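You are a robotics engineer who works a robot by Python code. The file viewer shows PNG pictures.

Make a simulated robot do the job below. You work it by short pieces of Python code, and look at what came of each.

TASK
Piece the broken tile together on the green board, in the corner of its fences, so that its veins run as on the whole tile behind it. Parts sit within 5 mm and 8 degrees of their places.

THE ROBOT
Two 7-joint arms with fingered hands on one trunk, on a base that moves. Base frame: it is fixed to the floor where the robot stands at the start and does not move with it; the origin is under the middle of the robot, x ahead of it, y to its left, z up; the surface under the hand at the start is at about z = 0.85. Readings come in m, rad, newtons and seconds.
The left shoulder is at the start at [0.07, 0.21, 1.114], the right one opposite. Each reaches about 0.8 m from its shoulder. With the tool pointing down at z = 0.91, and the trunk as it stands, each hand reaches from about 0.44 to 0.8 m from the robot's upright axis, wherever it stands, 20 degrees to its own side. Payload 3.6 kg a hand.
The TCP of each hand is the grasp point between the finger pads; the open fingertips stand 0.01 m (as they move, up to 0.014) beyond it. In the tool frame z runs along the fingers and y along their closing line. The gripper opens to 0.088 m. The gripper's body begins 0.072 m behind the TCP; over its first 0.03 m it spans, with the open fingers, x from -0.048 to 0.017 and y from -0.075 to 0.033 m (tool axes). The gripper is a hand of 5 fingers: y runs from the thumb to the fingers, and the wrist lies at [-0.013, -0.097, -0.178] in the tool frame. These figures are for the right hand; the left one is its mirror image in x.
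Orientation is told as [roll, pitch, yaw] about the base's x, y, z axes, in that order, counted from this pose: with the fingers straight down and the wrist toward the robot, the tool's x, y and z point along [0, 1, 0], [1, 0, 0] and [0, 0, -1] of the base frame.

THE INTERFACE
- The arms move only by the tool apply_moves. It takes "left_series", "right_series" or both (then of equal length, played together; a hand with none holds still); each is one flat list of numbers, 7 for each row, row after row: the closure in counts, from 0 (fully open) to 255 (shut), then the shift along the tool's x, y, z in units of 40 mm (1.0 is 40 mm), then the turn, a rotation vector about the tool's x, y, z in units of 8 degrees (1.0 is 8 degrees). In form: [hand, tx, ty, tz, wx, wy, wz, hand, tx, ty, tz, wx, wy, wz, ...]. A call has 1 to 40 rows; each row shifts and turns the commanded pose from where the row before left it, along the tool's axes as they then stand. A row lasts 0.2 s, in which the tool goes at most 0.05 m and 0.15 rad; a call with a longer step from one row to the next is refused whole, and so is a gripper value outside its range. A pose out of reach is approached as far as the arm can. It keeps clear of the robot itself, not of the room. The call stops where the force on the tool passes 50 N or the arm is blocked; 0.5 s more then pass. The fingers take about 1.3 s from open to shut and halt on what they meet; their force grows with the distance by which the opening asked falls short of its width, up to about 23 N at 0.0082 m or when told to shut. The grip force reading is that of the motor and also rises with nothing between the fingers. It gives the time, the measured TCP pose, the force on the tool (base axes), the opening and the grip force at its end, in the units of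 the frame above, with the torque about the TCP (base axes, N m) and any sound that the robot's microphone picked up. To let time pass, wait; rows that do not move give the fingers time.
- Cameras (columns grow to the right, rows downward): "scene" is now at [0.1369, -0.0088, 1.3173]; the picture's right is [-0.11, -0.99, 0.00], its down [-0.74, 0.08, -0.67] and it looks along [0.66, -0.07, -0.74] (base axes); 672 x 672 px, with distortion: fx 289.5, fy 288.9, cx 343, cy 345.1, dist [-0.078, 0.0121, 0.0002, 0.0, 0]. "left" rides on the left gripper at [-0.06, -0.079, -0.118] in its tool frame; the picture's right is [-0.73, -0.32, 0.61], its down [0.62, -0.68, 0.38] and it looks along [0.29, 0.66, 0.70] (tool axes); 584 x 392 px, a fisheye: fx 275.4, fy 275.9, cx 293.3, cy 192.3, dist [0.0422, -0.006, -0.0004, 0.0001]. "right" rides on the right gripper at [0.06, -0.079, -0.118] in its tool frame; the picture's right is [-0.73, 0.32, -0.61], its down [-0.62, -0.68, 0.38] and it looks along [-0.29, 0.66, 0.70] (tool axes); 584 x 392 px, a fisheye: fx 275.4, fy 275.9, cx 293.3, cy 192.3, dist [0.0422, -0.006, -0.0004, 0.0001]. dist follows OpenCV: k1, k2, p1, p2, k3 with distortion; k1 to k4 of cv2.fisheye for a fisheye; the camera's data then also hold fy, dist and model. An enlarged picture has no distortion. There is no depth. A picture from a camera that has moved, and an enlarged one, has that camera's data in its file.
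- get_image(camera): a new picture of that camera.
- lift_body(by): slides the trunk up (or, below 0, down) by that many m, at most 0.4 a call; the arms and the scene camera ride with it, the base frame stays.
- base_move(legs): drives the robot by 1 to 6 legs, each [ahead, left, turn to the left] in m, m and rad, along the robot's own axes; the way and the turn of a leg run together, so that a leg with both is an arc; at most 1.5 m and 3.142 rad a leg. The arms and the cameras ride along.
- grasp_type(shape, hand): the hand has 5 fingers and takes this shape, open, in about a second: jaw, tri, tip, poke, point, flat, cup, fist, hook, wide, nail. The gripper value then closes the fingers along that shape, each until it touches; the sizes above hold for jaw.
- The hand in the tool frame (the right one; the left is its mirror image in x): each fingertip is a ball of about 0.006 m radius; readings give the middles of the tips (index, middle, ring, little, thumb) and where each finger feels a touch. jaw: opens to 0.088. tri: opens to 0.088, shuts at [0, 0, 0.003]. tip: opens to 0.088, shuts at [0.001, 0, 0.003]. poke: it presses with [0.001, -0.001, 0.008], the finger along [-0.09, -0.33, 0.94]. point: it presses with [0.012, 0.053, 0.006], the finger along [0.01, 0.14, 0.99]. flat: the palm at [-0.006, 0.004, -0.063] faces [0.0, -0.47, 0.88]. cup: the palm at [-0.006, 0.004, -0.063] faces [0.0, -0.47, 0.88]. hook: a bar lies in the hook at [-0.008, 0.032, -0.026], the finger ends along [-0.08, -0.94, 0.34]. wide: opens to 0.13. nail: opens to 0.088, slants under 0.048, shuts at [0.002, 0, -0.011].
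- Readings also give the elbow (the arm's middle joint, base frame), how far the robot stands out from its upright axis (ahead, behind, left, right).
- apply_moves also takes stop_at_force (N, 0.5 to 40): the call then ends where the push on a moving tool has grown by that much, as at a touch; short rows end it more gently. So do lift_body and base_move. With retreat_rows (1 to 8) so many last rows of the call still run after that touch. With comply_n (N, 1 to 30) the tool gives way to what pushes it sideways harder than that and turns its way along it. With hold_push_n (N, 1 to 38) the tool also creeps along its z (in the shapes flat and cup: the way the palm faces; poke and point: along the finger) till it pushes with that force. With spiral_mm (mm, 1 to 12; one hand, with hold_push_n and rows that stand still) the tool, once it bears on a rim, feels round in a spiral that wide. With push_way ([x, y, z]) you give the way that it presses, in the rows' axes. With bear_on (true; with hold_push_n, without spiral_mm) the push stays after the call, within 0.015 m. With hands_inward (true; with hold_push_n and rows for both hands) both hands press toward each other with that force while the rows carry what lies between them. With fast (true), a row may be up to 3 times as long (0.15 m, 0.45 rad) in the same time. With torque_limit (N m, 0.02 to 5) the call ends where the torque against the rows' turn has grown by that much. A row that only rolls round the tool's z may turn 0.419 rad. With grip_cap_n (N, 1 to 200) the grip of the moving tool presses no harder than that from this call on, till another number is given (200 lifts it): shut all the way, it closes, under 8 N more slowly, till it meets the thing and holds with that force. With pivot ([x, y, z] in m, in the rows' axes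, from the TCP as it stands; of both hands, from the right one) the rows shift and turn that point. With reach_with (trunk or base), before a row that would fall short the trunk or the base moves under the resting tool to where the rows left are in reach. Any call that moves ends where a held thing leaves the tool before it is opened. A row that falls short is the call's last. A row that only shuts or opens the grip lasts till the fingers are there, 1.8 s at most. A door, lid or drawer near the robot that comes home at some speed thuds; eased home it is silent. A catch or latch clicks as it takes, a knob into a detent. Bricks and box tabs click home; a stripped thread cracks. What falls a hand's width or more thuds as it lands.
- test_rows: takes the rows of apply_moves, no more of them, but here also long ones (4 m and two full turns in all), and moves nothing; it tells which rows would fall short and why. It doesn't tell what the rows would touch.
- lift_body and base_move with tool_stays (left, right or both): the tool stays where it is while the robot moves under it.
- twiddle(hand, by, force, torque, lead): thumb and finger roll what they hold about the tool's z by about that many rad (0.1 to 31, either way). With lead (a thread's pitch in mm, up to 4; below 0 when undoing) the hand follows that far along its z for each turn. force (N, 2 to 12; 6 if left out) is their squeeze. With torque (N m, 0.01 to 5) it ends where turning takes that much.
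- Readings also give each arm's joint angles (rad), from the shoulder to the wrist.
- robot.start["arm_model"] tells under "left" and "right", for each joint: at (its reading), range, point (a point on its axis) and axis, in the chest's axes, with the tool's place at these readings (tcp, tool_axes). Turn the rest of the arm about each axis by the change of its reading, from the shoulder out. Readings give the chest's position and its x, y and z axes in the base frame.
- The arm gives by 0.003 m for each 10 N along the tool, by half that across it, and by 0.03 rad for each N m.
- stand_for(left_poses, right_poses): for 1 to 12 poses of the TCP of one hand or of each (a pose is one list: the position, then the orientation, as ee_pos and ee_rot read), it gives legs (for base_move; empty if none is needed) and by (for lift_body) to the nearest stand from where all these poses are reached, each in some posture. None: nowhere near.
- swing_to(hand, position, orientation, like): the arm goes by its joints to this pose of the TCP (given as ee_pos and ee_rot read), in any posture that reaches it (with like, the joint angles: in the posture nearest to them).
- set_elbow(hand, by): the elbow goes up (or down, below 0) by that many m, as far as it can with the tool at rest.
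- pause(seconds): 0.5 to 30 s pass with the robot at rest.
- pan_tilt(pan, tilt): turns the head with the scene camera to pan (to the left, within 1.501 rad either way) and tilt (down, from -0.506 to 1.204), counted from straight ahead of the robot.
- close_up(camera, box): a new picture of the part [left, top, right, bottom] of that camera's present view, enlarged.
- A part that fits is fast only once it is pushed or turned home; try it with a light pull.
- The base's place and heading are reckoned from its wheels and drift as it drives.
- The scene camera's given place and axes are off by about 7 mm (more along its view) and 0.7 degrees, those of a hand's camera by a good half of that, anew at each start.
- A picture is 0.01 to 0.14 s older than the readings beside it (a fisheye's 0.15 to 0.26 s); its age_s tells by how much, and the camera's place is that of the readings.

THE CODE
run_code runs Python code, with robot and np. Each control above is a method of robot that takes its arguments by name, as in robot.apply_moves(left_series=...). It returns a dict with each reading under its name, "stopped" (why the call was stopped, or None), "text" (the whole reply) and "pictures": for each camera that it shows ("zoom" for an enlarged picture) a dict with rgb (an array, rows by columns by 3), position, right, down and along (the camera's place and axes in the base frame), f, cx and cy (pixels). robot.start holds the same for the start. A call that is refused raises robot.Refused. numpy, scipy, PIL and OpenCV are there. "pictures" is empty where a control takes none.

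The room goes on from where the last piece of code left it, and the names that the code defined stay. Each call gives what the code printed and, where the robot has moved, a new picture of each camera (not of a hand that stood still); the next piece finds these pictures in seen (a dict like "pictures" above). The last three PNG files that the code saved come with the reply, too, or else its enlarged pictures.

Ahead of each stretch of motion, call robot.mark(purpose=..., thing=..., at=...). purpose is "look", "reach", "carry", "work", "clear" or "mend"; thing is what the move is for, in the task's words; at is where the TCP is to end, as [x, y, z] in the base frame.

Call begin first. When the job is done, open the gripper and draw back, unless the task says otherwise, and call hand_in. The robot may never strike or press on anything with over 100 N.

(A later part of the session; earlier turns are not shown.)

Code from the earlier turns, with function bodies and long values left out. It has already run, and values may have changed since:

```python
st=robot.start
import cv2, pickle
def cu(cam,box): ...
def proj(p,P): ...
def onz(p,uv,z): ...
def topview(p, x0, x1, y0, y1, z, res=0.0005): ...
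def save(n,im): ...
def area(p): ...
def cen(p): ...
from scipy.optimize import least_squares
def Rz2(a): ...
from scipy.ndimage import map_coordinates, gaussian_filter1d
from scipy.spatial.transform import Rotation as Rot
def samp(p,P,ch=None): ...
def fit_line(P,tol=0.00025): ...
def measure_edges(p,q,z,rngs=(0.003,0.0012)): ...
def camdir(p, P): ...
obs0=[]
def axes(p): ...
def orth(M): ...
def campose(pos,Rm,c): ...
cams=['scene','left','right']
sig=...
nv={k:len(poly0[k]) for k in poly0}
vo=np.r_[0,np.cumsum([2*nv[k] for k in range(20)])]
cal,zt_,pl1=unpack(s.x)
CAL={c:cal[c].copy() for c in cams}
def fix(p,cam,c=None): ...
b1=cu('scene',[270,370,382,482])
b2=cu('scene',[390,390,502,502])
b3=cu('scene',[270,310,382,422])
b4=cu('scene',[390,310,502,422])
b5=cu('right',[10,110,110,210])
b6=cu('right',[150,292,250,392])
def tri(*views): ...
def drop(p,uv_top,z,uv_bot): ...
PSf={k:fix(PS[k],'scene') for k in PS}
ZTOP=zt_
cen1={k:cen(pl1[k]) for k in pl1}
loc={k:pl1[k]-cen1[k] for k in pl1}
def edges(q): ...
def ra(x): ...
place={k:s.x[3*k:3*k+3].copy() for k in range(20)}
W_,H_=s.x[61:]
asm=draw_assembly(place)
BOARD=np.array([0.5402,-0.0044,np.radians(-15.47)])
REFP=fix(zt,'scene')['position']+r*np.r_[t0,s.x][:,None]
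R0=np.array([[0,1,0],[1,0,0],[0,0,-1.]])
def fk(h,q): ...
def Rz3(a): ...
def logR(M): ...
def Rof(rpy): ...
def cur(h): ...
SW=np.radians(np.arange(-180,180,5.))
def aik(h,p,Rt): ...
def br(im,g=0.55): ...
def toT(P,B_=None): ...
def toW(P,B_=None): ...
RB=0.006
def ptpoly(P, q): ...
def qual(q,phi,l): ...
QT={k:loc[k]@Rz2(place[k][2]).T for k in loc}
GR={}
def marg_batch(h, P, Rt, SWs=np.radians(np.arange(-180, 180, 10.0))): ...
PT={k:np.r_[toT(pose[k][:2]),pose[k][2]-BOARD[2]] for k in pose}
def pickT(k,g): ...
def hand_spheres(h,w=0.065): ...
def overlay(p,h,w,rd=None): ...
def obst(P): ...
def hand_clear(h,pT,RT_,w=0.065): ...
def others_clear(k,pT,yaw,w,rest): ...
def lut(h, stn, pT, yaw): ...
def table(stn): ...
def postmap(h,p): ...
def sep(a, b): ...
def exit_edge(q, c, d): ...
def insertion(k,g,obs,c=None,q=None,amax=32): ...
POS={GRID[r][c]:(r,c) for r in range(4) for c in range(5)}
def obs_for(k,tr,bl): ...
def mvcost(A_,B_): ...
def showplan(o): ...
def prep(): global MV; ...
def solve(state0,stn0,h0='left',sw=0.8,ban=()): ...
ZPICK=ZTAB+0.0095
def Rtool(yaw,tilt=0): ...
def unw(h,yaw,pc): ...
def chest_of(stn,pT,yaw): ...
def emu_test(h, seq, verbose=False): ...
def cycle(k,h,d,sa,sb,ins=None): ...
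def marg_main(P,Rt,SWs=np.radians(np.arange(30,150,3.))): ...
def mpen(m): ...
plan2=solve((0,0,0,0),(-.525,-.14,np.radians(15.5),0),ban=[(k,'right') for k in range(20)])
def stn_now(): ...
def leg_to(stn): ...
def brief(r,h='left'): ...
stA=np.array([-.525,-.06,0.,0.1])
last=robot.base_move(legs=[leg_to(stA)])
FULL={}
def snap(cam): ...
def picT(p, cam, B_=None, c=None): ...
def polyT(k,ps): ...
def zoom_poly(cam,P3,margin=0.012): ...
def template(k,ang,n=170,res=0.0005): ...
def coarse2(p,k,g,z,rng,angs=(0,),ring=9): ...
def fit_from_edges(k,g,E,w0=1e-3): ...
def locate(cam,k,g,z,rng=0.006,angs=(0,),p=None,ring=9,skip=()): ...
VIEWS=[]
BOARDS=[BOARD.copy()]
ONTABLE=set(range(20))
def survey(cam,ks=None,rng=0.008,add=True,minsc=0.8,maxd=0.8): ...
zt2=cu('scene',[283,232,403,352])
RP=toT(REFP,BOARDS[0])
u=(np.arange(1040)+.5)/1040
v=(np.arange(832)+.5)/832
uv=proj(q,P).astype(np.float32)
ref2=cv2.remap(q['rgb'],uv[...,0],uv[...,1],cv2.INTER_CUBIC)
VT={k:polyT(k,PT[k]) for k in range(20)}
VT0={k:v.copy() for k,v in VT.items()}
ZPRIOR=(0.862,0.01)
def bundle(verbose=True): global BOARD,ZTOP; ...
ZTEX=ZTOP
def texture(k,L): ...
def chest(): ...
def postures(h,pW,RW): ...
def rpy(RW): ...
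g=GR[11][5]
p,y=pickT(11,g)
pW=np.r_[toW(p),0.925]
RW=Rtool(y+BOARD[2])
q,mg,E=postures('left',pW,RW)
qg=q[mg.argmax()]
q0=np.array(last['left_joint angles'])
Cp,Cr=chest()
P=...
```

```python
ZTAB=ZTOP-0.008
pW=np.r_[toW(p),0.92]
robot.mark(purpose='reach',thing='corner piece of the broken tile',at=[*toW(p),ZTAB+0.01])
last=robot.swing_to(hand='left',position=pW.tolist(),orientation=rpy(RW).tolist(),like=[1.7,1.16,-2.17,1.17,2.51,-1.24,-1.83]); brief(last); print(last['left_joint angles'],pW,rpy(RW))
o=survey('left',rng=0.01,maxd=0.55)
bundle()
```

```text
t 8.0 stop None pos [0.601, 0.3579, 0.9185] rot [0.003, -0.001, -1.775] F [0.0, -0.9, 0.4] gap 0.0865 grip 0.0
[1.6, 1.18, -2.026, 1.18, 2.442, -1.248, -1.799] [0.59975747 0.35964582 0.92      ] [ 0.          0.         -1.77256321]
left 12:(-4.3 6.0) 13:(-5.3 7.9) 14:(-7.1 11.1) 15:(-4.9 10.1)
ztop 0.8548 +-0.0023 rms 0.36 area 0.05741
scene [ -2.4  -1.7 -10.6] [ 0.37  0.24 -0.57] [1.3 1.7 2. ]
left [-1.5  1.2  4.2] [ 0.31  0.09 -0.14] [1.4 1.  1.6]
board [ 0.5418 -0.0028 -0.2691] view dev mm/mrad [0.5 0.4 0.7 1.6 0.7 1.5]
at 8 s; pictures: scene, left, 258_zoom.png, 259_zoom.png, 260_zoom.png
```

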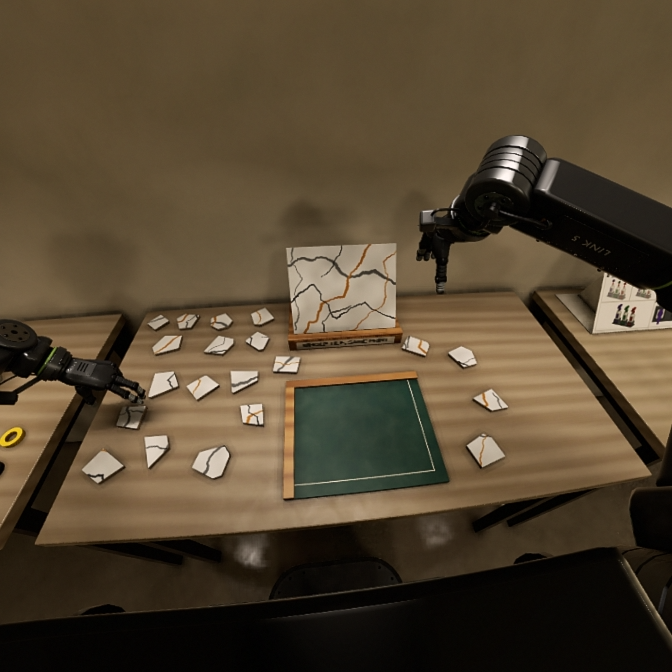

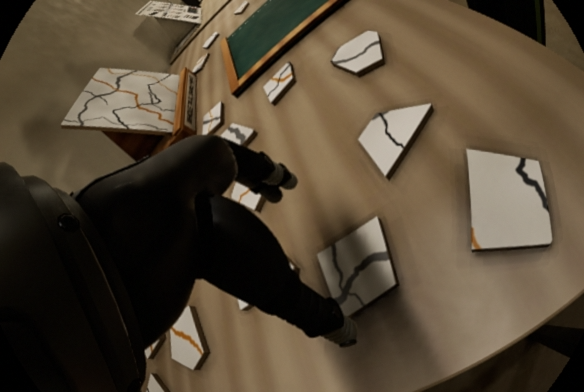

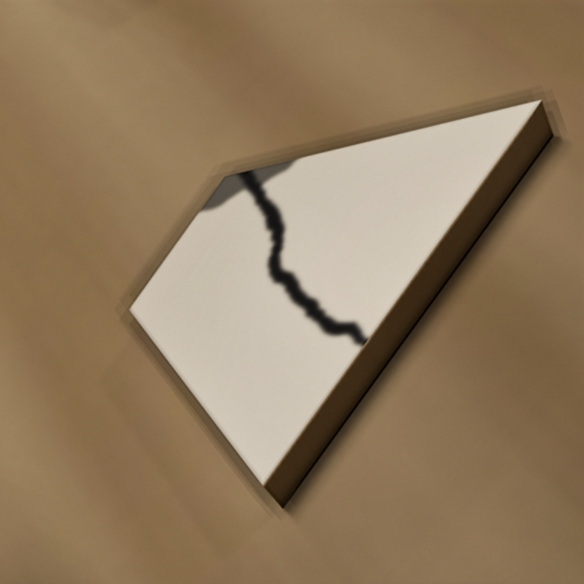

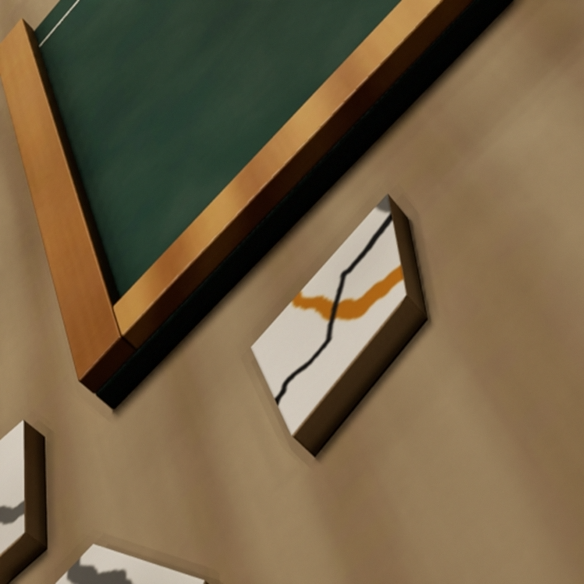

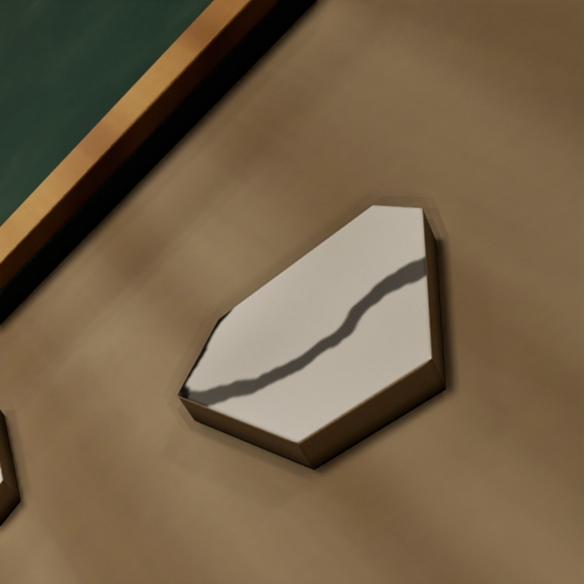

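```python
def rebuild_shapes():
    # shapes from the bundle; textures are kept by an affine map
    global ZTAB
    ZTAB=ZTOP-0.008
    for k in ONTABLE:
        c=cen(VT[k]); loc[k]=(VT[k]-c)@Rz2(PT[k][2]); PT[k][:2]=c
    for k in range(20):
        TEXA[k]=np.linalg.lstsq(np.c_[loc[k],np.ones(nv[k])],pl1[k],rcond=None)[0]
TEXA={}
def texture(k,L):
    Q=L@TEXA[k][:2]+TEXA[k][2]; P=np.concatenate([Q,np.full(L.shape[:-1]+(1,),ZTEX)],-1); uv=proj(PSf[k],P).astype(np.float32)
    return cv2.remap(PSf[k]['rgb'],uv[...,0],uv[...,1],cv2.INTER_LINEAR)
rebuild_shapes()
def white_field(p,q,z):
    c=cen(q); g=np.arange(-.04,.04,.002); P=np.stack(np.meshgrid(g,g),-1).reshape(-1,2)+c; P=P[ptpoly(P,q)[0]<-0.002]
    v,ok=samp(p,np.c_[P,np.full(len(P),z)][None],2); v=v[0][ok[0]]; P=P[ok[0]]
    if len(v)<20: return lambda x:255.
    F=lambda P:np.c_[np.ones(len(P)),(P-c)*30,((P-c)*30)**2,np.prod((P-c)*30,axis=1)]
    y=np.log(np.maximum(v,2)); m=y>np.percentile(y,35)
    for _ in range(5):
        co=np.linalg.solve(F(P[m]).T@F(P[m])+np.diag([0,.5,.5,3,3,3]),F(P[m]).T@y[m]); m=y>F(P)@co-0.15
    return lambda x:float(np.exp(F(np.atleast_2d(x))@co)[0])
def edge_pts(p,a,b,z,wl,rng=0.002,step=0.0008,margin=0.0015):
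    L=np.linalg.norm(b-a); t=(b-a)/L; nn=np.array([t[1],-t[0]])
    s=np.arange(margin,L-margin,step); ds=0.0001; o=np.arange(-rng-0.001,rng+0.001+1e-9,ds)
    if len(s)<2: return np.zeros((0,2))
    Q=a+s[:,None,None]*t+o[None,:,None]*nn
    v,ok=samp(p,np.concatenate([Q,np.full(Q.shape[:2]+(1,),z)],-1))
    bl=gaussian_filter1d(v[...,2],1.5,axis=1); g=np.gradient(bl,axis=1); res=[]
    for i in range(len(s)):
        if not ok[i].all(): continue
        j=10+np.argmin(g[i,10:-10]); hi=bl[i,max(j-10,0):j-6].mean(); lo=bl[i,j+6:j+10].mean()
        if hi<0.72*wl(a+s[i]*t-0.002*nn) or lo>0.72*hi or lo<0: continue
        mid=((hi**1.6+lo**1.6)/2)**(1/1.6); seg=bl[i,j-7:j+8]; c=np.where((seg[:-1]>=mid)&(seg[1:]<mid))[0]
        if len(c)==0: continue
        c=c[0]; x=j-7+c+(seg[c]-mid)/(seg[c]-seg[c+1]); res.append(a+s[i]*t+(o[0]+x*ds)*nn)
    return np.array(res).reshape(-1,2)
white_level=white_field
def show(r,name='v.png',extra=(),half=0.06,res=0.0002,ret=False):
    c=r['pose']; im,_=topview(r['q'],c[0]-half,c[0]+half,c[1]-half,c[1]+half,r['z'],res); im=br(im,.75).copy()
    px=lambda P:np.int32(np.stack([(c[1]+half-P[:,1])/res-.5,(c[0]+half-P[:,0])/res-.5],1)*16)
    cv2.polylines(im,[px(polyT(r['k'],c))],True,(255,0,0),1,cv2.LINE_AA,4)
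    for e,(ends,n_) in r['E'].items():
        for P in px(ends): cv2.circle(im,tuple(int(x) for x in P),40,(0,255,0),1,cv2.LINE_AA,4)
    for q in extra: cv2.polylines(im,[px(q)],True,(0,200,255),1,cv2.LINE_AA,4)
    if ret: return im
    save(name,im)
def rep(r,g=None):
    print('piece',r['k'],'pose',np.round(r['pose'][:2],4),'%.1f'%np.degrees(r['pose'][2]),'sc %.2f res %.2f'%(r['sc'],r['res']),{e:v[1] for e,v in r['E'].items()},'' if g is None else 'diff mm/deg %.1f %.1f %.1f'%tuple((r['pose']-g)*[1000,1000,57.3]))
r=locate('left',11,PT[11],ZTOP,0.006); rep(r,PT[11]); show(r)
VIEWS[-1][4].extend([(11,e,d) for e,d in r['dirs'].items()])
z_=picT(cu('left',[230,130,450,350]),'left'); im=br(z_['rgb']).copy(); P0,Rm=cur('left')
for t_ in last['left_fingertips']:
    P=toT(P0+Rm@np.array(t_)); uv=proj(z_,P); cv2.circle(im,tuple(int(v) for v in uv),int(z_['f']*RB/((P-z_['position'])@z_['along'])),(0,255,0),1)
save('h.png',im)
```

```text
piece 11 pose [-0.0414  0.3696] 15.5 sc 0.58 res 0.31 {0: 54, 1: 33, 2: 46, 3: 47} diff mm/deg -0.3 -0.2 -0.2
at 8 s; pictures: v.png, h.png
```

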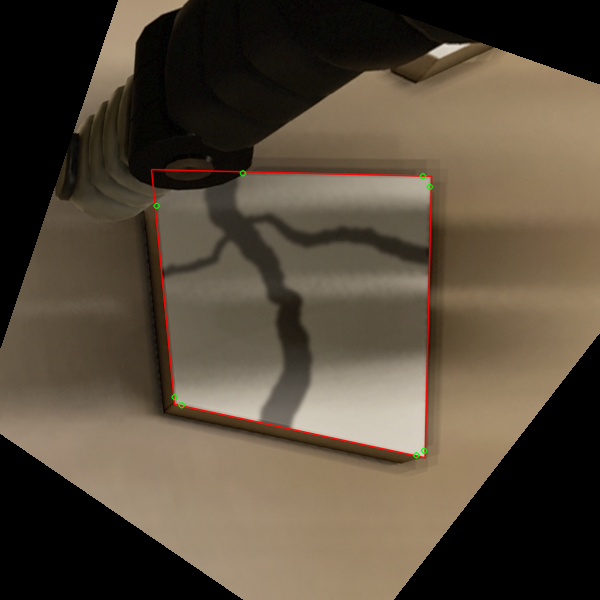

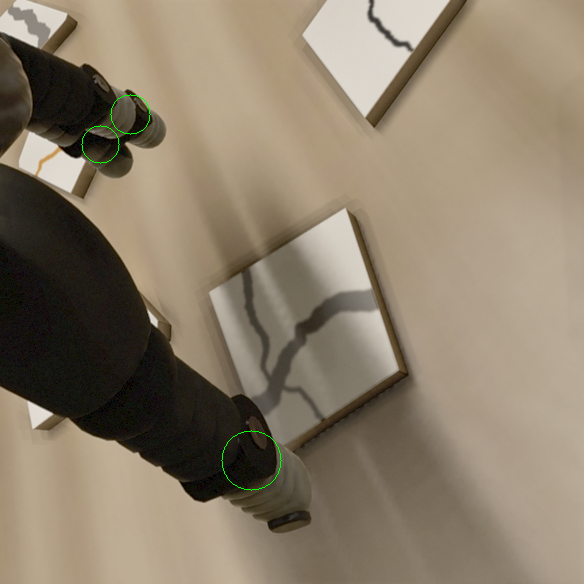

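```python
P0,Rm=cur('left')
print('cam in tool now',Rm.T@(FULL['left']['position']-P0), np.round(Rm.T@axes(FULL['left']),3).T.tolist())
P1,R1=np.array(st['left_ee_pos']),Rof(st['left_ee_rot']); print('cam in tool start',R1.T@(st['pictures']['left']['position']-P1))
P1,R1=np.array(st['right_ee_pos']),Rof(st['right_ee_rot']); print('right',R1.T@(st['pictures']['right']['position']-P1))
def tipsov(z_,h):
    im=br(z_['rgb']).copy(); P0,Rm=cur(h)
    for t_ in last[h+'_fingertips']:
        P=toT(P0+Rm@np.array(t_)); uv=proj(z_,P); cv2.circle(im,tuple(int(v) for v in uv),int(z_['f']*RB/((P-z_['position'])@z_['along'])),(0,255,0),1)
    return im
zs=picT(cu('scene',[90,365,160,435]),'scene'); zs2=picT(cu('scene',[400,215,490,305]),'scene'); zr_=picT(cu('right',[180,130,400,350]),'right')
save('h.png',np.hstack([tipsov(zs,'left'),tipsov(zs2,'right')])); save('h2.png',tipsov(zr_,'right'))
```

```text
cam in tool now [-0.05987464 -0.08309868 -0.11736331] [[-0.728, -0.322, 0.605], [0.622, -0.681, 0.385], [0.288, 0.657, 0.696]]
cam in tool start [-0.05668219 -0.07898226 -0.11783578]
right [ 0.06005728 -0.0786976  -0.11752136]
at 8 s; pictures: h.png, h2.png
```

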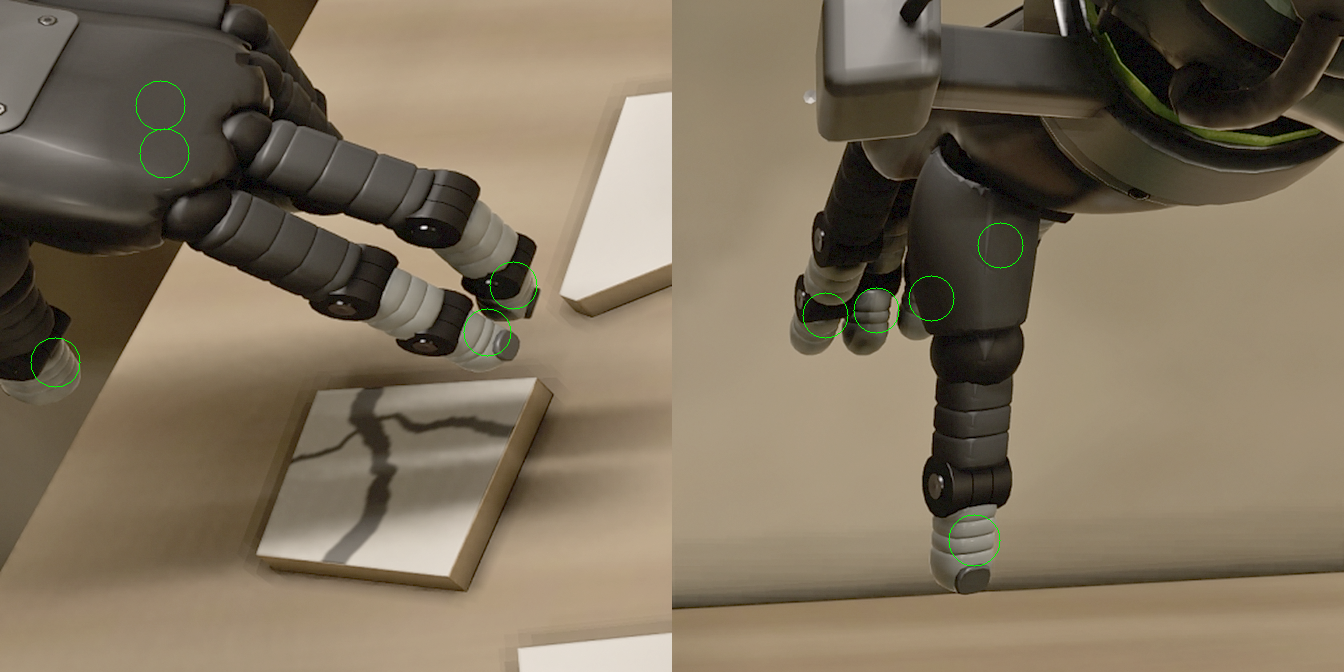

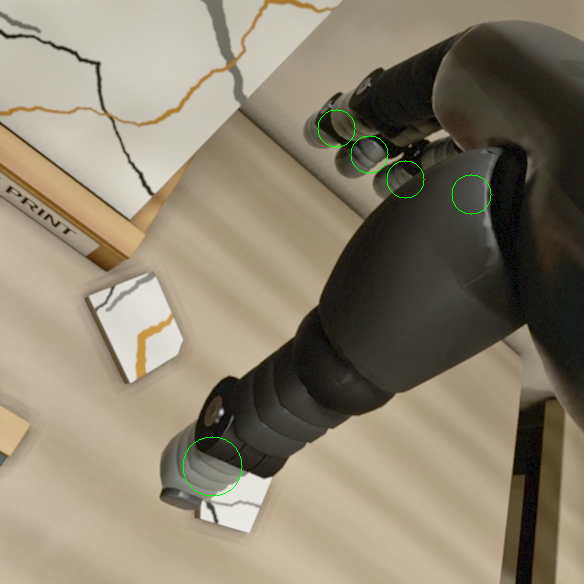

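```python
for v in VIEWS:
    print(v[0],v[1],np.round(v[2],4))
P1,R1=np.array([0.5905,0.2591,1.2174]),Rof([-0.001,0.002,-0.261]); print('left after drive',R1.T@(VIEWS[4][2]-P1))
P1,R1=np.array([0.4943,-0.2653,1.1512]),Rof([-0.004,0.003,-0.262]); print('right after drive',R1.T@(VIEWS[5][2]-P1))
P,e=tri((zs2,(972-672,580)),(zr_,(179,498))); P1,R1=cur('right'); print('right thumb nail in tool',R1.T@(toW(P)-P1),e)
Cp,Cr=chest()
for h in ('left','right'):
    P,Rm,_,_=fk(h,np.array(last[h+'_joint angles'])); print(h,'fk',np.round(Cp+Cr@P,4),'read',last[h+'_ee_pos'])
print(seen['left']['position'],FULL['left']['position'],CAL['right'])
```

```text
scene 0 [ 0.1369 -0.0088  1.3173]
left 0 [0.4135 0.2675 1.2372]
right 0 [ 0.458  -0.1458  1.168 ]
scene 1 [0.1594 0.0289 1.4159]
left 1 [0.4986 0.2238 1.3358]
right 1 [ 0.4347 -0.1865  1.2677]
left 1 [0.5589 0.4516 1.0356]
left after drive [-0.05793719 -0.07991516 -0.11818253]
right after drive [ 0.06020815 -0.07832544 -0.11650731]
right thumb nail in tool [ 0.00138089 -0.05638912  0.00678446] [0.2, 0.2]
left fk [0.5969 0.3588 0.9191] read [0.601, 0.3579, 0.9185]
right fk [ 0.4905 -0.2668  1.1517] read [0.4952, -0.2646, 1.1514]
[0.5589 0.4516 1.0356] [0.5589 0.4516 1.0356] [-0.00127455  0.00148491 -0.00416054  0.00300229  0.00153441 -0.0074694 ]
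at 8 s; pictures: none, as the robot has not moved
```

```python
HAND='left'
MP=np.array([-0.060,-0.0787,-0.1175])
MR=orth(np.mean([Rof(st['left_ee_rot']).T@VIEWS[1][3],Rof([-0.001,0.002,-0.261]).T@VIEWS[4][3],Rof(last['left_ee_rot']).T@VIEWS[6][3]],0))
def toolT(p=None):
    # tool pose in the board frame, from the hand camera's given pose
    p=FULL['left'] if p is None else p; Rm=orth(axes(p))@MR.T
    return toT(p['position']-Rm@MP),Rz3(-BOARD[2])@Rm
def yaw_of(Rm): return np.arctan2(Rm[1,1]-Rm[0,0],Rm[0,1]+Rm[1,0])
def counts(w): return float(np.clip(255*(1-w/0.088),0,255))
def sstep(x): x=np.clip(x,0,1); return x*x*(3-2*x)
def resample(fn,vmax=0.04,wmax=0.135,acc=3,nmin=2):
    s=np.linspace(0,1,400); Ps=[fn(x) for x in s]
    d=np.array([max(np.linalg.norm(b[0]-a[0])/vmax,np.linalg.norm(logR(a[1].T@b[1]))/wmax) for a,b in zip(Ps[:-1],Ps[1:])]); c=np.r_[0,np.cumsum(d+1e-9)]
    n_=nmin
    while True:
        i=np.arange(n_)+.5; v=np.minimum(1,np.minimum(i,n_-i)/acc+0.08)
        if v.sum()>=c[-1]: break
        n_+=1
    return [fn(x) for x in np.interp(np.cumsum(v)/v.sum()*c[-1],c,s)]
def mkrows(poses,grips,start=None):
    p0,Rm0=toolT() if start is None else start; o=[]
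    grips=np.broadcast_to(grips,(len(poses),))
    for (p,Rm),g in zip(poses,grips):
        o+=[g,*((Rm0.T@(p-p0))/0.04),*(logR(Rm0.T@Rm)/np.radians(8))]; p0,Rm0=p,Rm
    return [float(x) for x in o]
LOG=[]
def run(poses,grips,**kw):
    global last
    last=robot.apply_moves(left_series=mkrows(poses,grips),**kw)
    if 'left' in last['pictures']: FULL['left']=last['pictures']['left']
    else: snap('left')
    P,Rm=toolT(); e=P-poses[-1][0]; er=logR(Rm@poses[-1][1].T); LOG.append((P,Rm,dict((k,v) for k,v in last.items() if k!='pictures')))
    print('t %.1f n%d stop %s | tcpT %s err mm %s mrad %s | read-cam %s | F %s gap %.4f grip %.1f'%(last['time_s'],len(poses),last['stopped'],np.round(P,4),np.round(e*1000,1),np.round(er*1000).astype(int),np.round((toT(last['left_ee_pos'])-P)*1000,1),last['left_ft_force'],last['left_finger_gap'],last['left_gripper_force']))
    ex={k:v for k,v in last.items() if k not in st}
    if ex: print(ex)
    return last
def line(p1,R1,vmax=0.02,acc=2,start=None,wmax=0.12,nmin=2):
    p0,Rm0=toolT() if start is None else start; w=logR(R1@Rm0.T)
    return resample(lambda s:(p0+(p1-p0)*s,Rot.from_rotvec(w*s).as_matrix()@Rm0),vmax,wmax,acc,nmin)
def mark(purpose,k,pT): robot.mark(purpose=purpose,thing='piece of the broken tile (row %d, column %d)'%(POS[k][0]+1,POS[k][1]+1),at=[float(x) for x in toW(pT)])
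def refresh_assembly():
    global W_,H_
    s=least_squares(ra,np.r_[np.concatenate([place[k] for k in range(20)]),0,W_,H_],loss='soft_l1',x_scale=.001)
    for k in range(20): place[k]=s.x[3*k:3*k+3].copy(); QT[k]=loc[k]@Rz2(place[k][2]).T
    W_,H_=s.x[61:]; print('gap,W,H',np.round(s.x[60:],5),np.sqrt(np.mean(ra(s.x)**2)))
refresh_assembly()
def best_grasp(k,d):
    gs=[g for g in (qual(QT[k],np.radians(d),l) for l in np.arange(-.006,.0061,.001)) if g]; return min(gs,key=lambda g:g['q'])
K=11; G=best_grasp(K,5); print(G)
PT[K]=r['pose'].copy(); p,y=pickT(K,G); print(p,np.degrees(y),toolT()[0],np.degrees(yaw_of(toolT()[1])))
mark('reach',K,np.r_[p,0.858])
run(line(np.r_[p,0.875],Rtool(y)),counts(G['w']+0.016)); print(last['left_fingertips'])
r=locate('left',K,PT[K],ZTOP,0.004); rep(r,PT[K]); show(r)
save('h.png',tipsov(picT(cu('left',[230,130,450,350]),'left'),'left'))
```

```text
gap,W,H [-0.00036  0.26616  0.21308] 1.3065143914147426
{'phi': np.float64(0.08726646259971647), 'l': np.float64(0.0), 'an': [np.float64(-5.0460890004744625), np.float64(-5.046089000474357), np.float64(1.8583396006504136)], 'w': np.float64(0.0529197809352671), 'c': array([-5.73598994e-04, -5.01834093e-05]), 'tips': array([[ 0.03176842,  0.00980612],
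       [ 0.03175713, -0.00424835],
       [-0.03290997, -0.00287925]]), 'u': array([0.9961947 , 0.08715574]), 'v': array([-0.08715574,  0.9961947 ]), 'q': np.float64(5.046089000474418)}
[-0.04142926  0.37021951] -86.2545973323447 [-0.03932816  0.36752246  0.91834639] -86.36242761502648
t 10.2 n4 stop None | tcpT [-0.0406  0.3696  0.8773] err mm [ 0.8 -0.6  2.3] mrad [-1 -2  0] | read-cam [-1.6 -2.3 -1.1] | F [0.4, 0.0, 0.1] gap 0.0686 grip 0.1
{"left joints allow a turn about the tool's z of": [0.349, -1.047]}
[[-0.007, 0.04, 0.0027], [0.006, 0.0398, 0.0039], [0.0208, -0.0059, -0.0458], [0.0295, -0.0071, -0.0519], [-0.0011, -0.0405, 0.0029]]
piece 11 pose [-0.0398  0.3685] 15.7 sc 0.43 res 0.27 {0: 53, 1: 29, 2: 24, 3: 28} diff mm/deg 1.6 -1.2 0.2
at 10 s; pictures: scene, left, v.png, h.png
```

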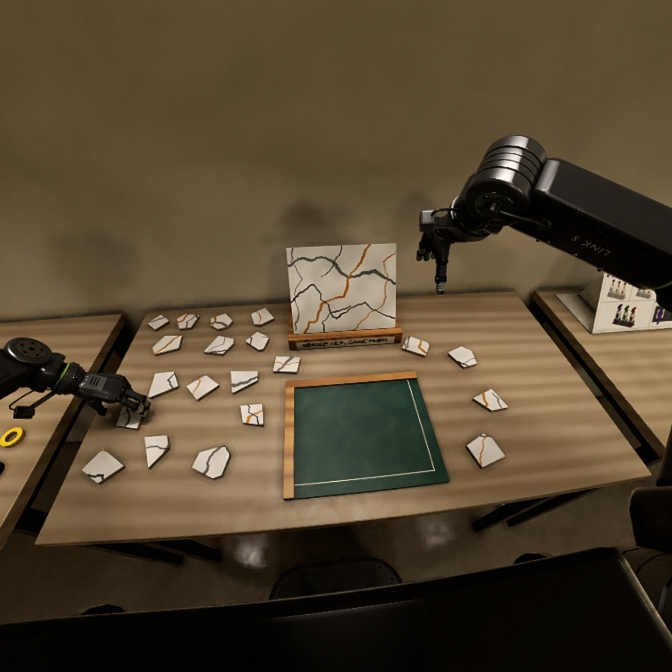

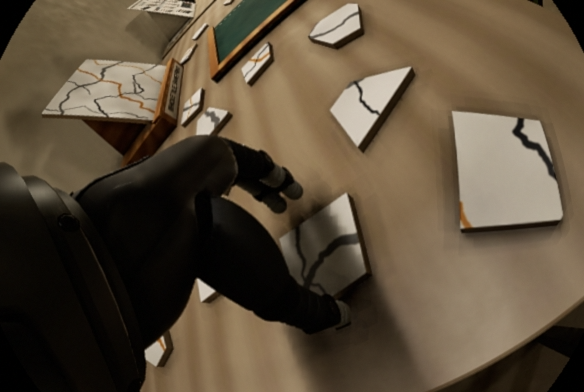

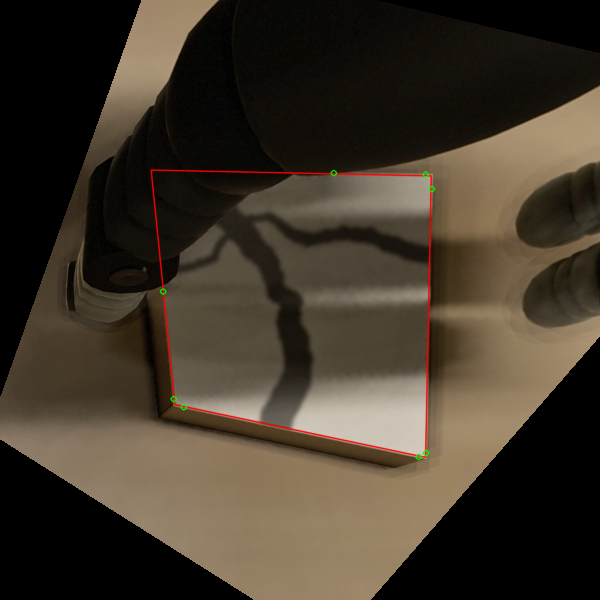

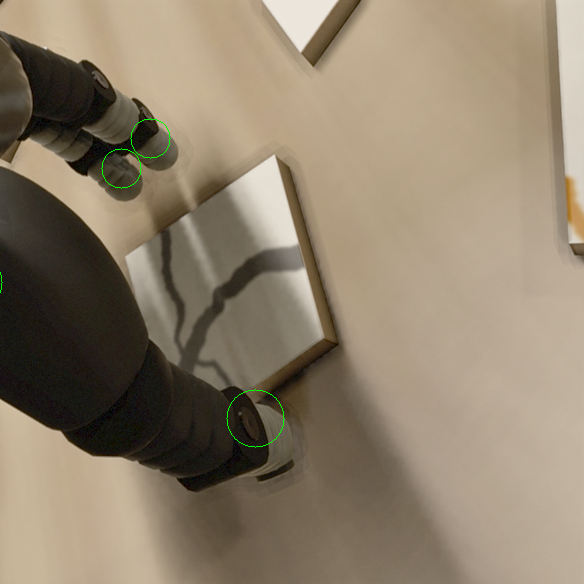

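```python
def survey(cam,ks=None,rng=0.004,add=True,minsc=0.35,maxd=0.8,fresh=False):
    f=snap(cam) if fresh else FULL[cam]; o={}; ob=[]
    for k in (sorted(ONTABLE) if ks is None else ks):
        if np.linalg.norm(np.r_[PT[k][:2],ZTOP]-picT(f,cam)['position'])>maxd: continue
        r=locate(cam,k,PT[k],ZTOP,rng)
        if r and r['sc']>minsc and len(r['E'])>=3 and r['res']<0.7 and sum(v[1] for v in r['E'].values())>90: o[k]=r; ob+=[(k,e,d) for e,d in r['dirs'].items()]
    if add and ob: VIEWS.append((cam,len(BOARDS)-1,f['position'],axes(f),ob))
    print(cam,' '.join('%d:(%.1f %.1f %.1f)'%(k,*((r['pose']-PT[k])*[1000,1000,57.3])) for k,r in o.items()))
    return o
o=survey('left',maxd=0.4)
P,Rm=toolT(); p,y=pickT(K,G); p=p+(o[K]['pose']-PT[K])[:2]
tg=[(np.r_[p,z],Rtool(y)) for z in [0.873,0.869]+list(np.arange(0.867,0.850,-0.001))]
run(tg,counts(G['w']+0.016),stop_at_force=2.5); print(last['text'])
```

```text
left 9:(1.9 -3.9 -0.2) 11:(1.5 -1.2 0.2) 12:(0.3 -0.9 -0.1) 13:(0.6 -1.8 -0.1) 14:(0.7 -3.4 -0.2) 15:(0.0 -2.6 -0.2)
t 13.1 n20 stop stopped in row 12 (left hand): the force on the tool changed by as much as was asked; the commanded pose now lies on the row's line, as far along as the tool got | tcpT [-0.0409  0.3692  0.8604] err mm [-1.   0.1 10.4] mrad [-1 -2 -1] | read-cam [-1.6 -1.9  1.4] | F [0.8, 0.3, 1.1] gap 0.0686 grip 0.0
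{'left_touch': [None, [0.0107, 0.041, 0.01], None, None, None], "left joints allow a turn about the tool's z of": [0.349, -0.873], 'stopped in row 12 (left hand)': "the force on the tool changed by as much as was asked; the commanded pose now lies on the row's line, as far along as the tool got"}
time_s: 13.1
left_ee_pos: [0.5985, 0.3626, 0.8618]
left_ee_rot: [0.0, -0.003, -1.773]
left_ft_force: [0.8, 0.3, 1.1]
left_ft_torque: [-0.01, 0.0, 0.0]
left_finger_gap: 0.0686
left_gripper_force: 0.0
left_shape: tri
left_fingertips: [[-0.007, 0.04, 0.0027], [0.0074, 0.0401, 0.0039], [0.0208, -0.0059, -0.0458], [0.0295, -0.0071, -0.0519], [-0.0011, -0.0405, 0.0029]]
left_touch: [-, [0.0107, 0.041, 0.01], -, -, -]
left_joint angles: [1.414, 1.112, -1.979, 1.065, 2.501, -1.185, -1.922]
left_elbow: [0.3676, 0.4724, 1.176]
right_ee_pos: [0.4953, -0.2647, 1.1512]
right_ee_rot: [-0.004, 0.003, -0.262]
right_ft_force: [0.7, -0.5, 0.4]
right_ft_torque: [-0.01, 0.02, 0.01]
right_finger_gap: 0.0876
right_gripper_force: 0.1
right_shape: jaw
right_fingertips: [[0.0048, 0.0491, 0.0027], [-0.0092, 0.0504, 0.0028], [-0.023, 0.0505, 0.0002], [-0.0358, 0.0474, -0.0156], [0.0002, -0.05, 0.0008]]
right_joint angles: [1.827, 0.956, -1.506, 1.941, -1.873, 1.417, -2.142]
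right_elbow: [0.1665, -0.4246, 1.2664]
left joints allow a turn about the tool's z of: [0.349, -0.873]
trunk travel left (down, up): [-0.748, 0.192]
robot x, y, heading: [0.0283, 0.0732, -0.263]
stands out: [0.602, 0.267, 0.585, 0.51]
chest position: [0.0305, 0.0707, 1.2115]
chest axes: [[0.9657, -0.2596, -0.0027], [0.2596, 0.9657, -0.0006], [0.0028, -0.0001, 1.0]]
head pan, tilt: [-0.11, 0.838]
stopped in row 12 (left hand): the force on the tool changed by as much as was asked; the commanded pose now lies on the row's line, as far along as the tool got
at 13 s; pictures: scene, left, 279_zoom.png, 280_zoom.png, 281_zoom.png
```

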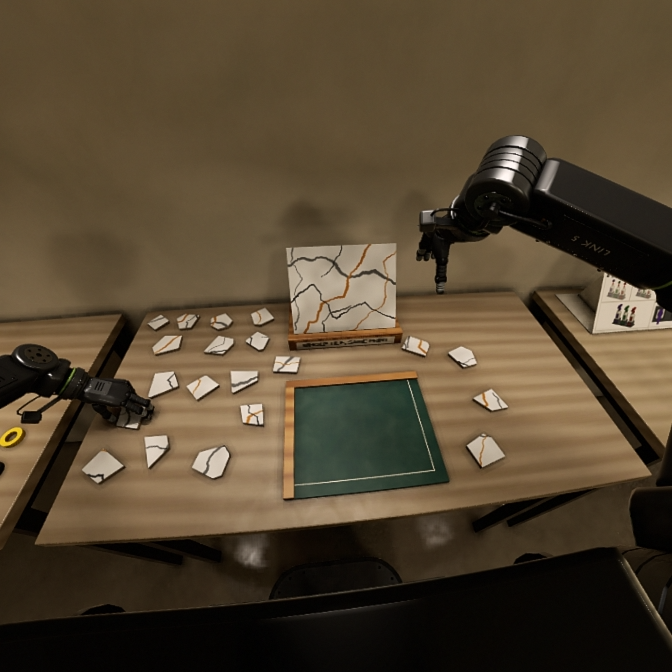

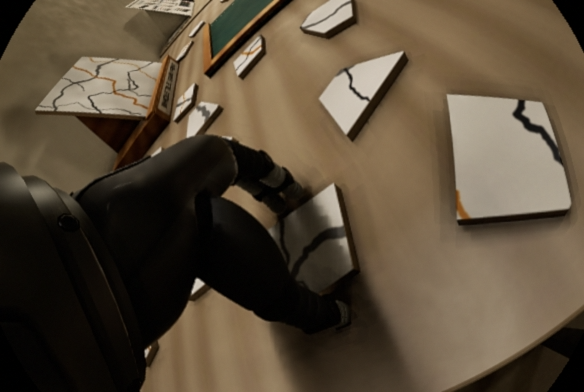

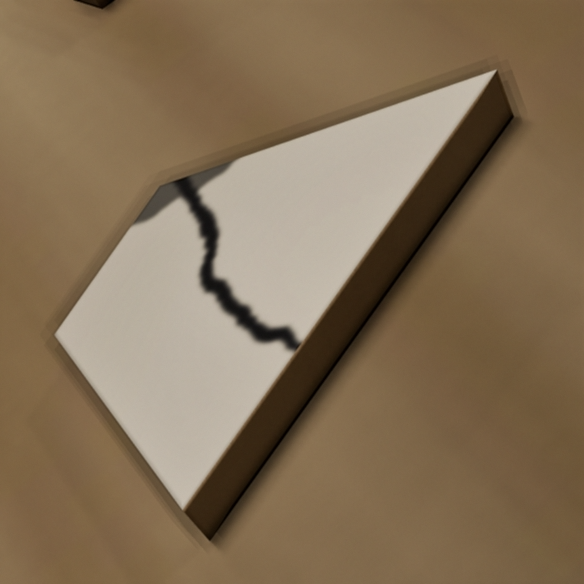

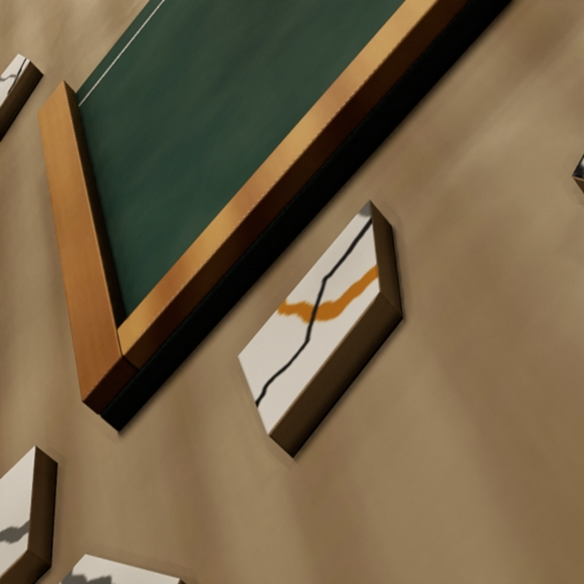

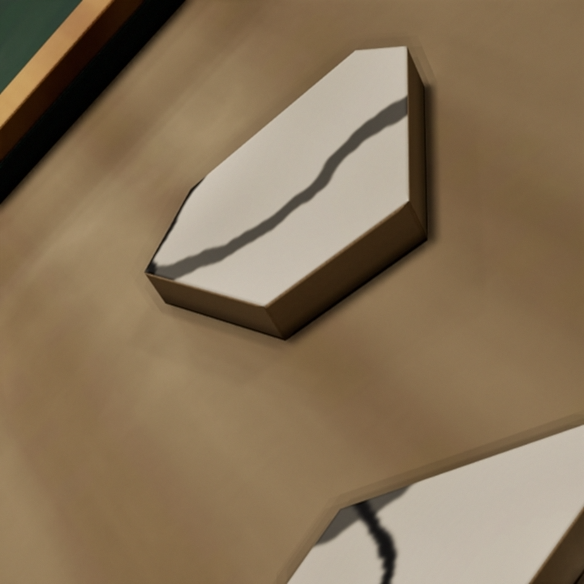

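```python
def bundle(verbose=True,sp=.0008,sr=.0015):
    global ZTOP,BOARD,VDEV
    nb=len(BOARDS); nvw=len(VIEWS); o_b=19; o_v=o_b+3*nb; o_p=o_v+6*nvw
    x0=np.r_[np.concatenate([CAL[c] for c in cams]),ZTOP,np.concatenate(BOARDS),np.zeros(6*nvw),np.concatenate([VT[k].ravel() for k in range(20)])]
    D=[];IA=[];IB=[]
    for c,b,pos,ax,ob in VIEWS:
        D.append(np.concatenate([d for k,e,d in ob])); IA.append(np.repeat([vo[k]//2+e for k,e,d in ob],2)); IB.append(np.repeat([vo[k]//2+(e+1)%nv[k] for k,e,d in ob],2))
    AX=[orth(v[3]) for v in VIEWS]; CI=[cams.index(v[0]) for v in VIEWS]
    V0=np.concatenate([VT0[k] for k in range(20)]); grp=np.repeat(np.arange(20),[nv[k] for k in range(20)]); cnt_=np.bincount(grp); B0=BOARDS[0].copy()
    def fv(x,i):
        c,b,pos,ax,ob=VIEWS[i]; V=x[o_p:].reshape(-1,2); cc_=x[6*CI[i]:6*CI[i]+6]+x[o_v+6*i:o_v+6*i+6]
        o=pos+AX[i]@cc_[:3]; Rm=AX[i]@cv2.Rodrigues(cc_[3:])[0]; d=D[i]@Rm.T; t=(x[18]-o[2])/d[:,2]
        P=toT((o+d*t[:,None])[:,:2],x[o_b+3*b:o_b+3*b+3]); a=V[IA[i]]; e=V[IB[i]]-a; e/=np.linalg.norm(e,axis=1,keepdims=True)
        return ((P-a)[:,0]*e[:,1]-(P-a)[:,1]*e[:,0])/(0.0001+0.0003*t)
    def fp(x):
        V=x[o_p:].reshape(-1,2); d=V-V0; m=np.stack([np.bincount(grp,d[:,j])/cnt_ for j in (0,1)],1)
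        return np.r_[x[:18]/np.concatenate([sig[c] for c in cams]),(x[18]-ZPRIOR[0])/ZPRIOR[1],(x[o_b:o_b+3]-B0)/1e-5,(x[o_v:o_p].reshape(-1,6)/np.r_[[sp]*3,[sr]*3]).ravel(),((d-m[grp])/0.004).ravel()]
    x=x0.copy(); ro=np.r_[0,np.cumsum([len(d) for d in D])]; n_=ro[-1]
    for it in range(4):
        rp=fp(x); r=np.concatenate([fv(x,i) for i in range(nvw)]+[rp]); J=np.zeros((len(r),len(x)))
        for j in range(len(x)):
            y=x.copy(); y[j]+=1e-6; J[n_:,j]=(fp(y)-rp)/1e-6
        for i in range(nvw):
            vs=np.unique(np.r_[IA[i],IB[i]]); b=VIEWS[i][1]
            for j in [*range(6*CI[i],6*CI[i]+6),18,*range(o_b+3*b,o_b+3*b+3),*range(o_v+6*i,o_v+6*i+6),*(o_p+2*vs),*(o_p+2*vs+1)]:
                y=x.copy(); y[j]+=1e-6; J[ro[i]:ro[i+1],j]=(fv(y,i)-r[ro[i]:ro[i+1]])/1e-6
        w=np.ones(len(r))
        if it: w[:n_]=1/np.sqrt(1+r[:n_]**2)
        Hs=(J*w[:,None]).T@J+np.eye(len(x))*1e2; x=x-np.linalg.solve(Hs,J.T@(w*r))
    sd=np.sqrt(np.diag(np.linalg.inv(Hs))); r=np.concatenate([fv(x,i) for i in range(nvw)])
    for i,c in enumerate(cams): CAL[c]=x[6*i:6*i+6].copy()
    ZTOP=x[18]; VDEV=x[o_v:o_p].reshape(-1,6)
    for b in range(nb): BOARDS[b]=x[o_b+3*b:o_b+3*b+3].copy()
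    BOARD=BOARDS[-1].copy()
    for k in range(20):
        VT[k]=x[o_p+vo[k]:o_p+vo[k+1]].reshape(-1,2).copy()
        a=loc[k]; b=VT[k]; a0=a-a.mean(0); b0=b-b.mean(0); th=np.arctan2((a0[:,0]*b0[:,1]-a0[:,1]*b0[:,0]).sum(),(a0*b0).sum())
        c=cen(b); loc[k]=(b-c)@Rz2(th); TEXA[k]=np.linalg.lstsq(np.c_[loc[k],np.ones(nv[k])],pl1[k],rcond=None)[0]
        if k in ONTABLE: PT[k]=np.r_[c,th]
    if verbose:
        print('ztop %.4f +-%.4f rms %.2f area %.5f'%(ZTOP,sd[18],np.sqrt(np.mean(r**2)),sum(area(v) for v in VT.values())))
        for i,c in enumerate(cams[:2]): print(c,np.round(CAL[c][:3]*1000,1),np.round(np.degrees(CAL[c][3:]),2),np.round(sd[6*i:6*i+3]*1000,1))
        print('board',np.round(BOARD,4),'view dev rms mm/mrad',np.round(np.sqrt((VDEV**2).mean(0))*1000,1))
o=survey('left',maxd=0.4); o_=survey('scene',maxd=2,fresh=True,minsc=0.8)
ZPRIOR=(0.859,0.0005); bundle(); print(np.round(VDEV*1000,1)); refresh_assembly()
zb_=cu('left',[190,0,330,140]); save('b.png',br(zb_['rgb'],.7)); save('b2.png',br(o[13]['p']['rgb'],.7)); p13=o[13]['p']
```

```text
left 9:(-0.2 0.6 -0.1) 11:(1.2 -0.6 0.0) 12:(0.7 -0.4 -0.1) 13:(0.6 -0.3 -0.1) 14:(-0.0 1.0 -0.3)
scene 0:(-0.0 -0.7 -0.0) 1:(-0.1 -0.7 0.0) 2:(-0.1 -0.7 -0.0) 3:(-0.1 -0.7 -0.0) 4:(-0.1 -0.6 0.0) 5:(-0.1 -0.6 0.0) 6:(-0.1 -0.7 0.0) 7:(-0.2 -0.7 -0.0) 8:(-0.3 -0.8 -0.0) 9:(-0.3 -0.8 -0.0) 10:(-0.3 -0.7 -0.0) 12:(-0.1 -0.4 0.0) 13:(-0.2 -0.6 -0.0) 14:(-0.3 -0.7 -0.1) 15:(-0.2 -0.6 -0.0) 16:(-0.4 -0.7 -0.0) 17:(-0.5 -0.8 -0.0) 18:(-0.5 -0.7 0.0)
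ztop 0.8588 +-0.0005 rms 0.35 area 0.05705
scene [ -3.5  -4.2 -12.1] [ 0.36  0.29 -0.55] [1.5 1.1 1.7]
left [-3.5 -0.2  2.4] [ 0.34  0.1  -0.16] [0.6 0.7 0.9]
board [ 0.5418 -0.0031 -0.2697] view dev rms mm/mrad [0.6 0.3 0.4 0.7 0.7 0.9]
[[ 0.8  0.2 -0.5  0.3  0.1 -0.1]
 [ 0.4  0.3  0.9  1.6  0.8 -0.1]
 [-0.4 -0.5  0.1 -0.3  0.2 -0.9]
 [-0.4 -0.2  0.2 -0.1  0.  -0.1]
 [ 0.2  0.1 -0.2  0.1  1.   2.2]
 [ 0.4  0.5 -0.4  0.5 -0.   0.3]
 [-1.2 -0.4 -0.3 -1.4 -0.6 -0.4]
 [ 0.3  0.2  0.2 -0.4  0.7 -0.8]
 [ 0.  -0.2 -0.6  0.6 -1.7 -1.2]
 [-0.4 -0.1  0.2 -0.   0.  -0.1]]
gap,W,H [-0.0003   0.26564  0.2126 ] 1.3050352844472268
at 13 s; pictures: b.png, b2.png
```

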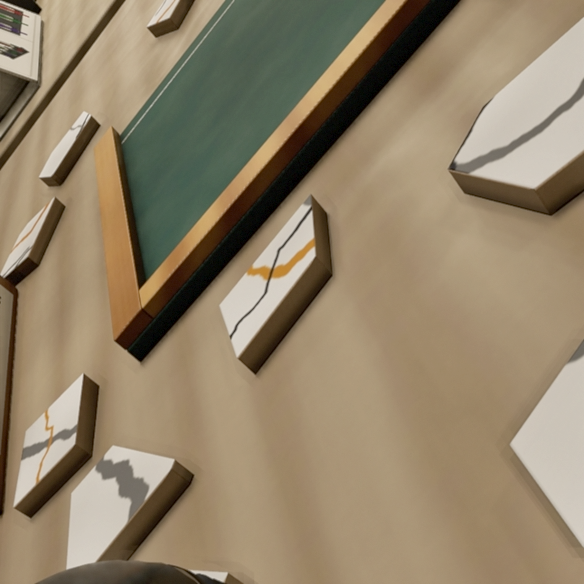

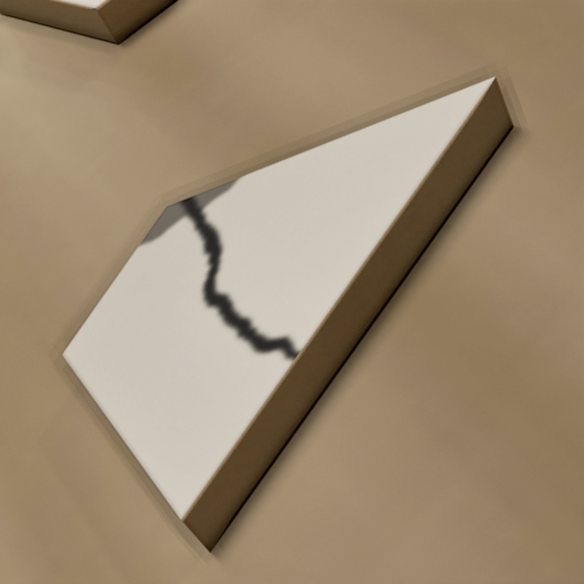

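```python
q=picT(p13,'left',c=CAL['left']+VDEV[8]); print('piece',drop(q,(495,78),ZTOP,(513,127)),drop(q,(183,518),ZTOP,(210,552))[0])
q=picT(zb_,'left',c=CAL['left']+VDEV[8]); ZTAB=ZTOP-0.008
Pb=onz(q,(141,362),ZTAB)[0]
for uv in ((128,351),(114,340)):
    s=least_squares(lambda h:proj(q,Pb+[0,0,h[0]])-uv,[0.005]); print(Pb,s.x,s.fun)
sb1=cu('scene',[275,365,375,465]); sb2=cu('scene',[355,360,460,465]); sb3=cu('scene',[275,410,375,510]); sb4=cu('scene',[355,405,460,510])
def prof_line(p,a,b,z,fn,rng=0.004,step=0.002):
    L=np.linalg.norm(b-a); t=(b-a)/L; nn=np.array([t[1],-t[0]]); s=np.arange(0,L,step); o=np.arange(-rng,rng+1e-9,.0001)
    Q=a+s[:,None,None]*t+o[None,:,None]*nn; v,ok=samp(p,np.concatenate([Q,np.full(Q.shape[:2]+(1,),z)],-1)); res=[]
    for i in range(len(s)):
        if not ok[i].all(): continue
        x=fn(v[i])
        if x is not None: res.append(a+s[i]*t+(o[0]+x*.0001)*nn)
    return np.array(res).reshape(-1,2)
def f_white(v):
    b=gaussian_filter1d(v[:,2],1.5); j=b.argmax(); bg=np.median(b)
    if b[j]<2*bg+10 or j<10 or j>len(b)-11 or max(b[0],b[-1])>0.6*b[j] or v[0,0]>v[0,1] or v[-1,0]>v[-1,1]: return None
    w=np.clip(b-(bg+b[j])/2,0,None); return (w*np.arange(len(b))).sum()/w.sum()
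def f_wood(v):   # wood first, dark after
    r=gaussian_filter1d(v[:,0],1.5); g=np.gradient(r); j=8+g[8:-8].argmin()
    if r[j-7]<1.7*r[j+7] or v[j-7,0]<1.8*v[j-7,2] or r[j-7]<50: return None
    w=np.clip(-g[j-6:j+7],0,None)**2; return j-6+(w*np.arange(13)).sum()/w.sum()
A2_=lambda *x:np.array(x,float)
def board_lines(ps,zb,zf,W=0.269,Hh=0.215,rng=0.006):
    o={'top':[],'left':[],'wr':[],'wb':[]}
    for p in ps:
        o['top'].append(prof_line(p,A2_(0,-.005),A2_(0,-.275),zf,f_wood,rng)); o['left'].append(prof_line(p,A2_(-.22,0),A2_(-.005,0),zf,f_wood,rng))
        o['wr'].append(prof_line(p,A2_(-.01,-W),A2_(-Hh+.008,-W),zb,f_white,rng)); o['wb'].append(prof_line(p,A2_(-Hh,-.008),A2_(-Hh,-W+.008),zb,f_white,rng))
    return {k:np.vstack(v) for k,v in o.items()}
ZBRD=ZTAB+0.006; ZFEN=ZTAB+0.012
def rep_lines(o):
    for n_,P in o.items():
        fl=fit_line(P,0.0004)
        if fl is None: print(n_,None); continue
        Q=fl[2]; i=0 if n_ in('top','wb') else 1; co=np.polyfit(Q[:,1-i],Q[:,i],1); print(n_,len(Q),'at corner %.2f mm slope %.2f mrad'%(co[1]*1000,co[0]*1000))
rep_lines(board_lines([picT(b,'scene',c=CAL['scene']+VDEV[9]) for b in (sb1,sb2,sb3,sb4)],ZBRD,ZFEN))
rep_lines(board_lines([picT(b,'scene',B_=BOARDS[0],c=CAL['scene']+VDEV[0]) for b in (b1,b2,b3,b4)],ZBRD,ZFEN))
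rep_lines(board_lines([picT(b,'right',B_=BOARDS[0],c=CAL['right']+VDEV[2]) for b in (b5,b6)],ZBRD,ZFEN))
rep_lines(board_lines([q],ZBRD,ZFEN))
```

```text
piece (np.float64(0.008707673924112626), array([-0.28546734,  0.10298601]), array([-0.16026149,  0.29109162,  0.85882551])) 0.008736160898954083
[0.02227191 0.02436536 0.85082551] [0.00704407] [-0.0386724   0.04603234]
[0.02227191 0.02436536 0.85082551] [0.01422259] [ 0.33641693 -0.40044213]
top 137 at corner 5.43 mm slope -1.08 mrad
left 168 at corner 2.90 mm slope 3.17 mrad
wr 167 at corner -268.22 mm slope 3.67 mrad
wb 147 at corner -211.87 mm slope -2.22 mrad
top 57 at corner 5.55 mm slope -0.90 mrad
left 165 at corner 3.15 mm slope 3.03 mrad
wr 135 at corner -268.13 mm slope 3.27 mrad
wb 120 at corner -211.82 mm slope -2.97 mrad
top 103 at corner 4.65 mm slope -3.22 mrad
left 30 at corner 3.66 mm slope 3.66 mrad
wr 22 at corner -268.10 mm slope 3.33 mrad
wb None
top 103 at corner 5.49 mm slope -0.46 mrad
left None
wr None
wb None
at 13 s; pictures: 317_zoom.png, 318_zoom.png, 319_zoom.png
```

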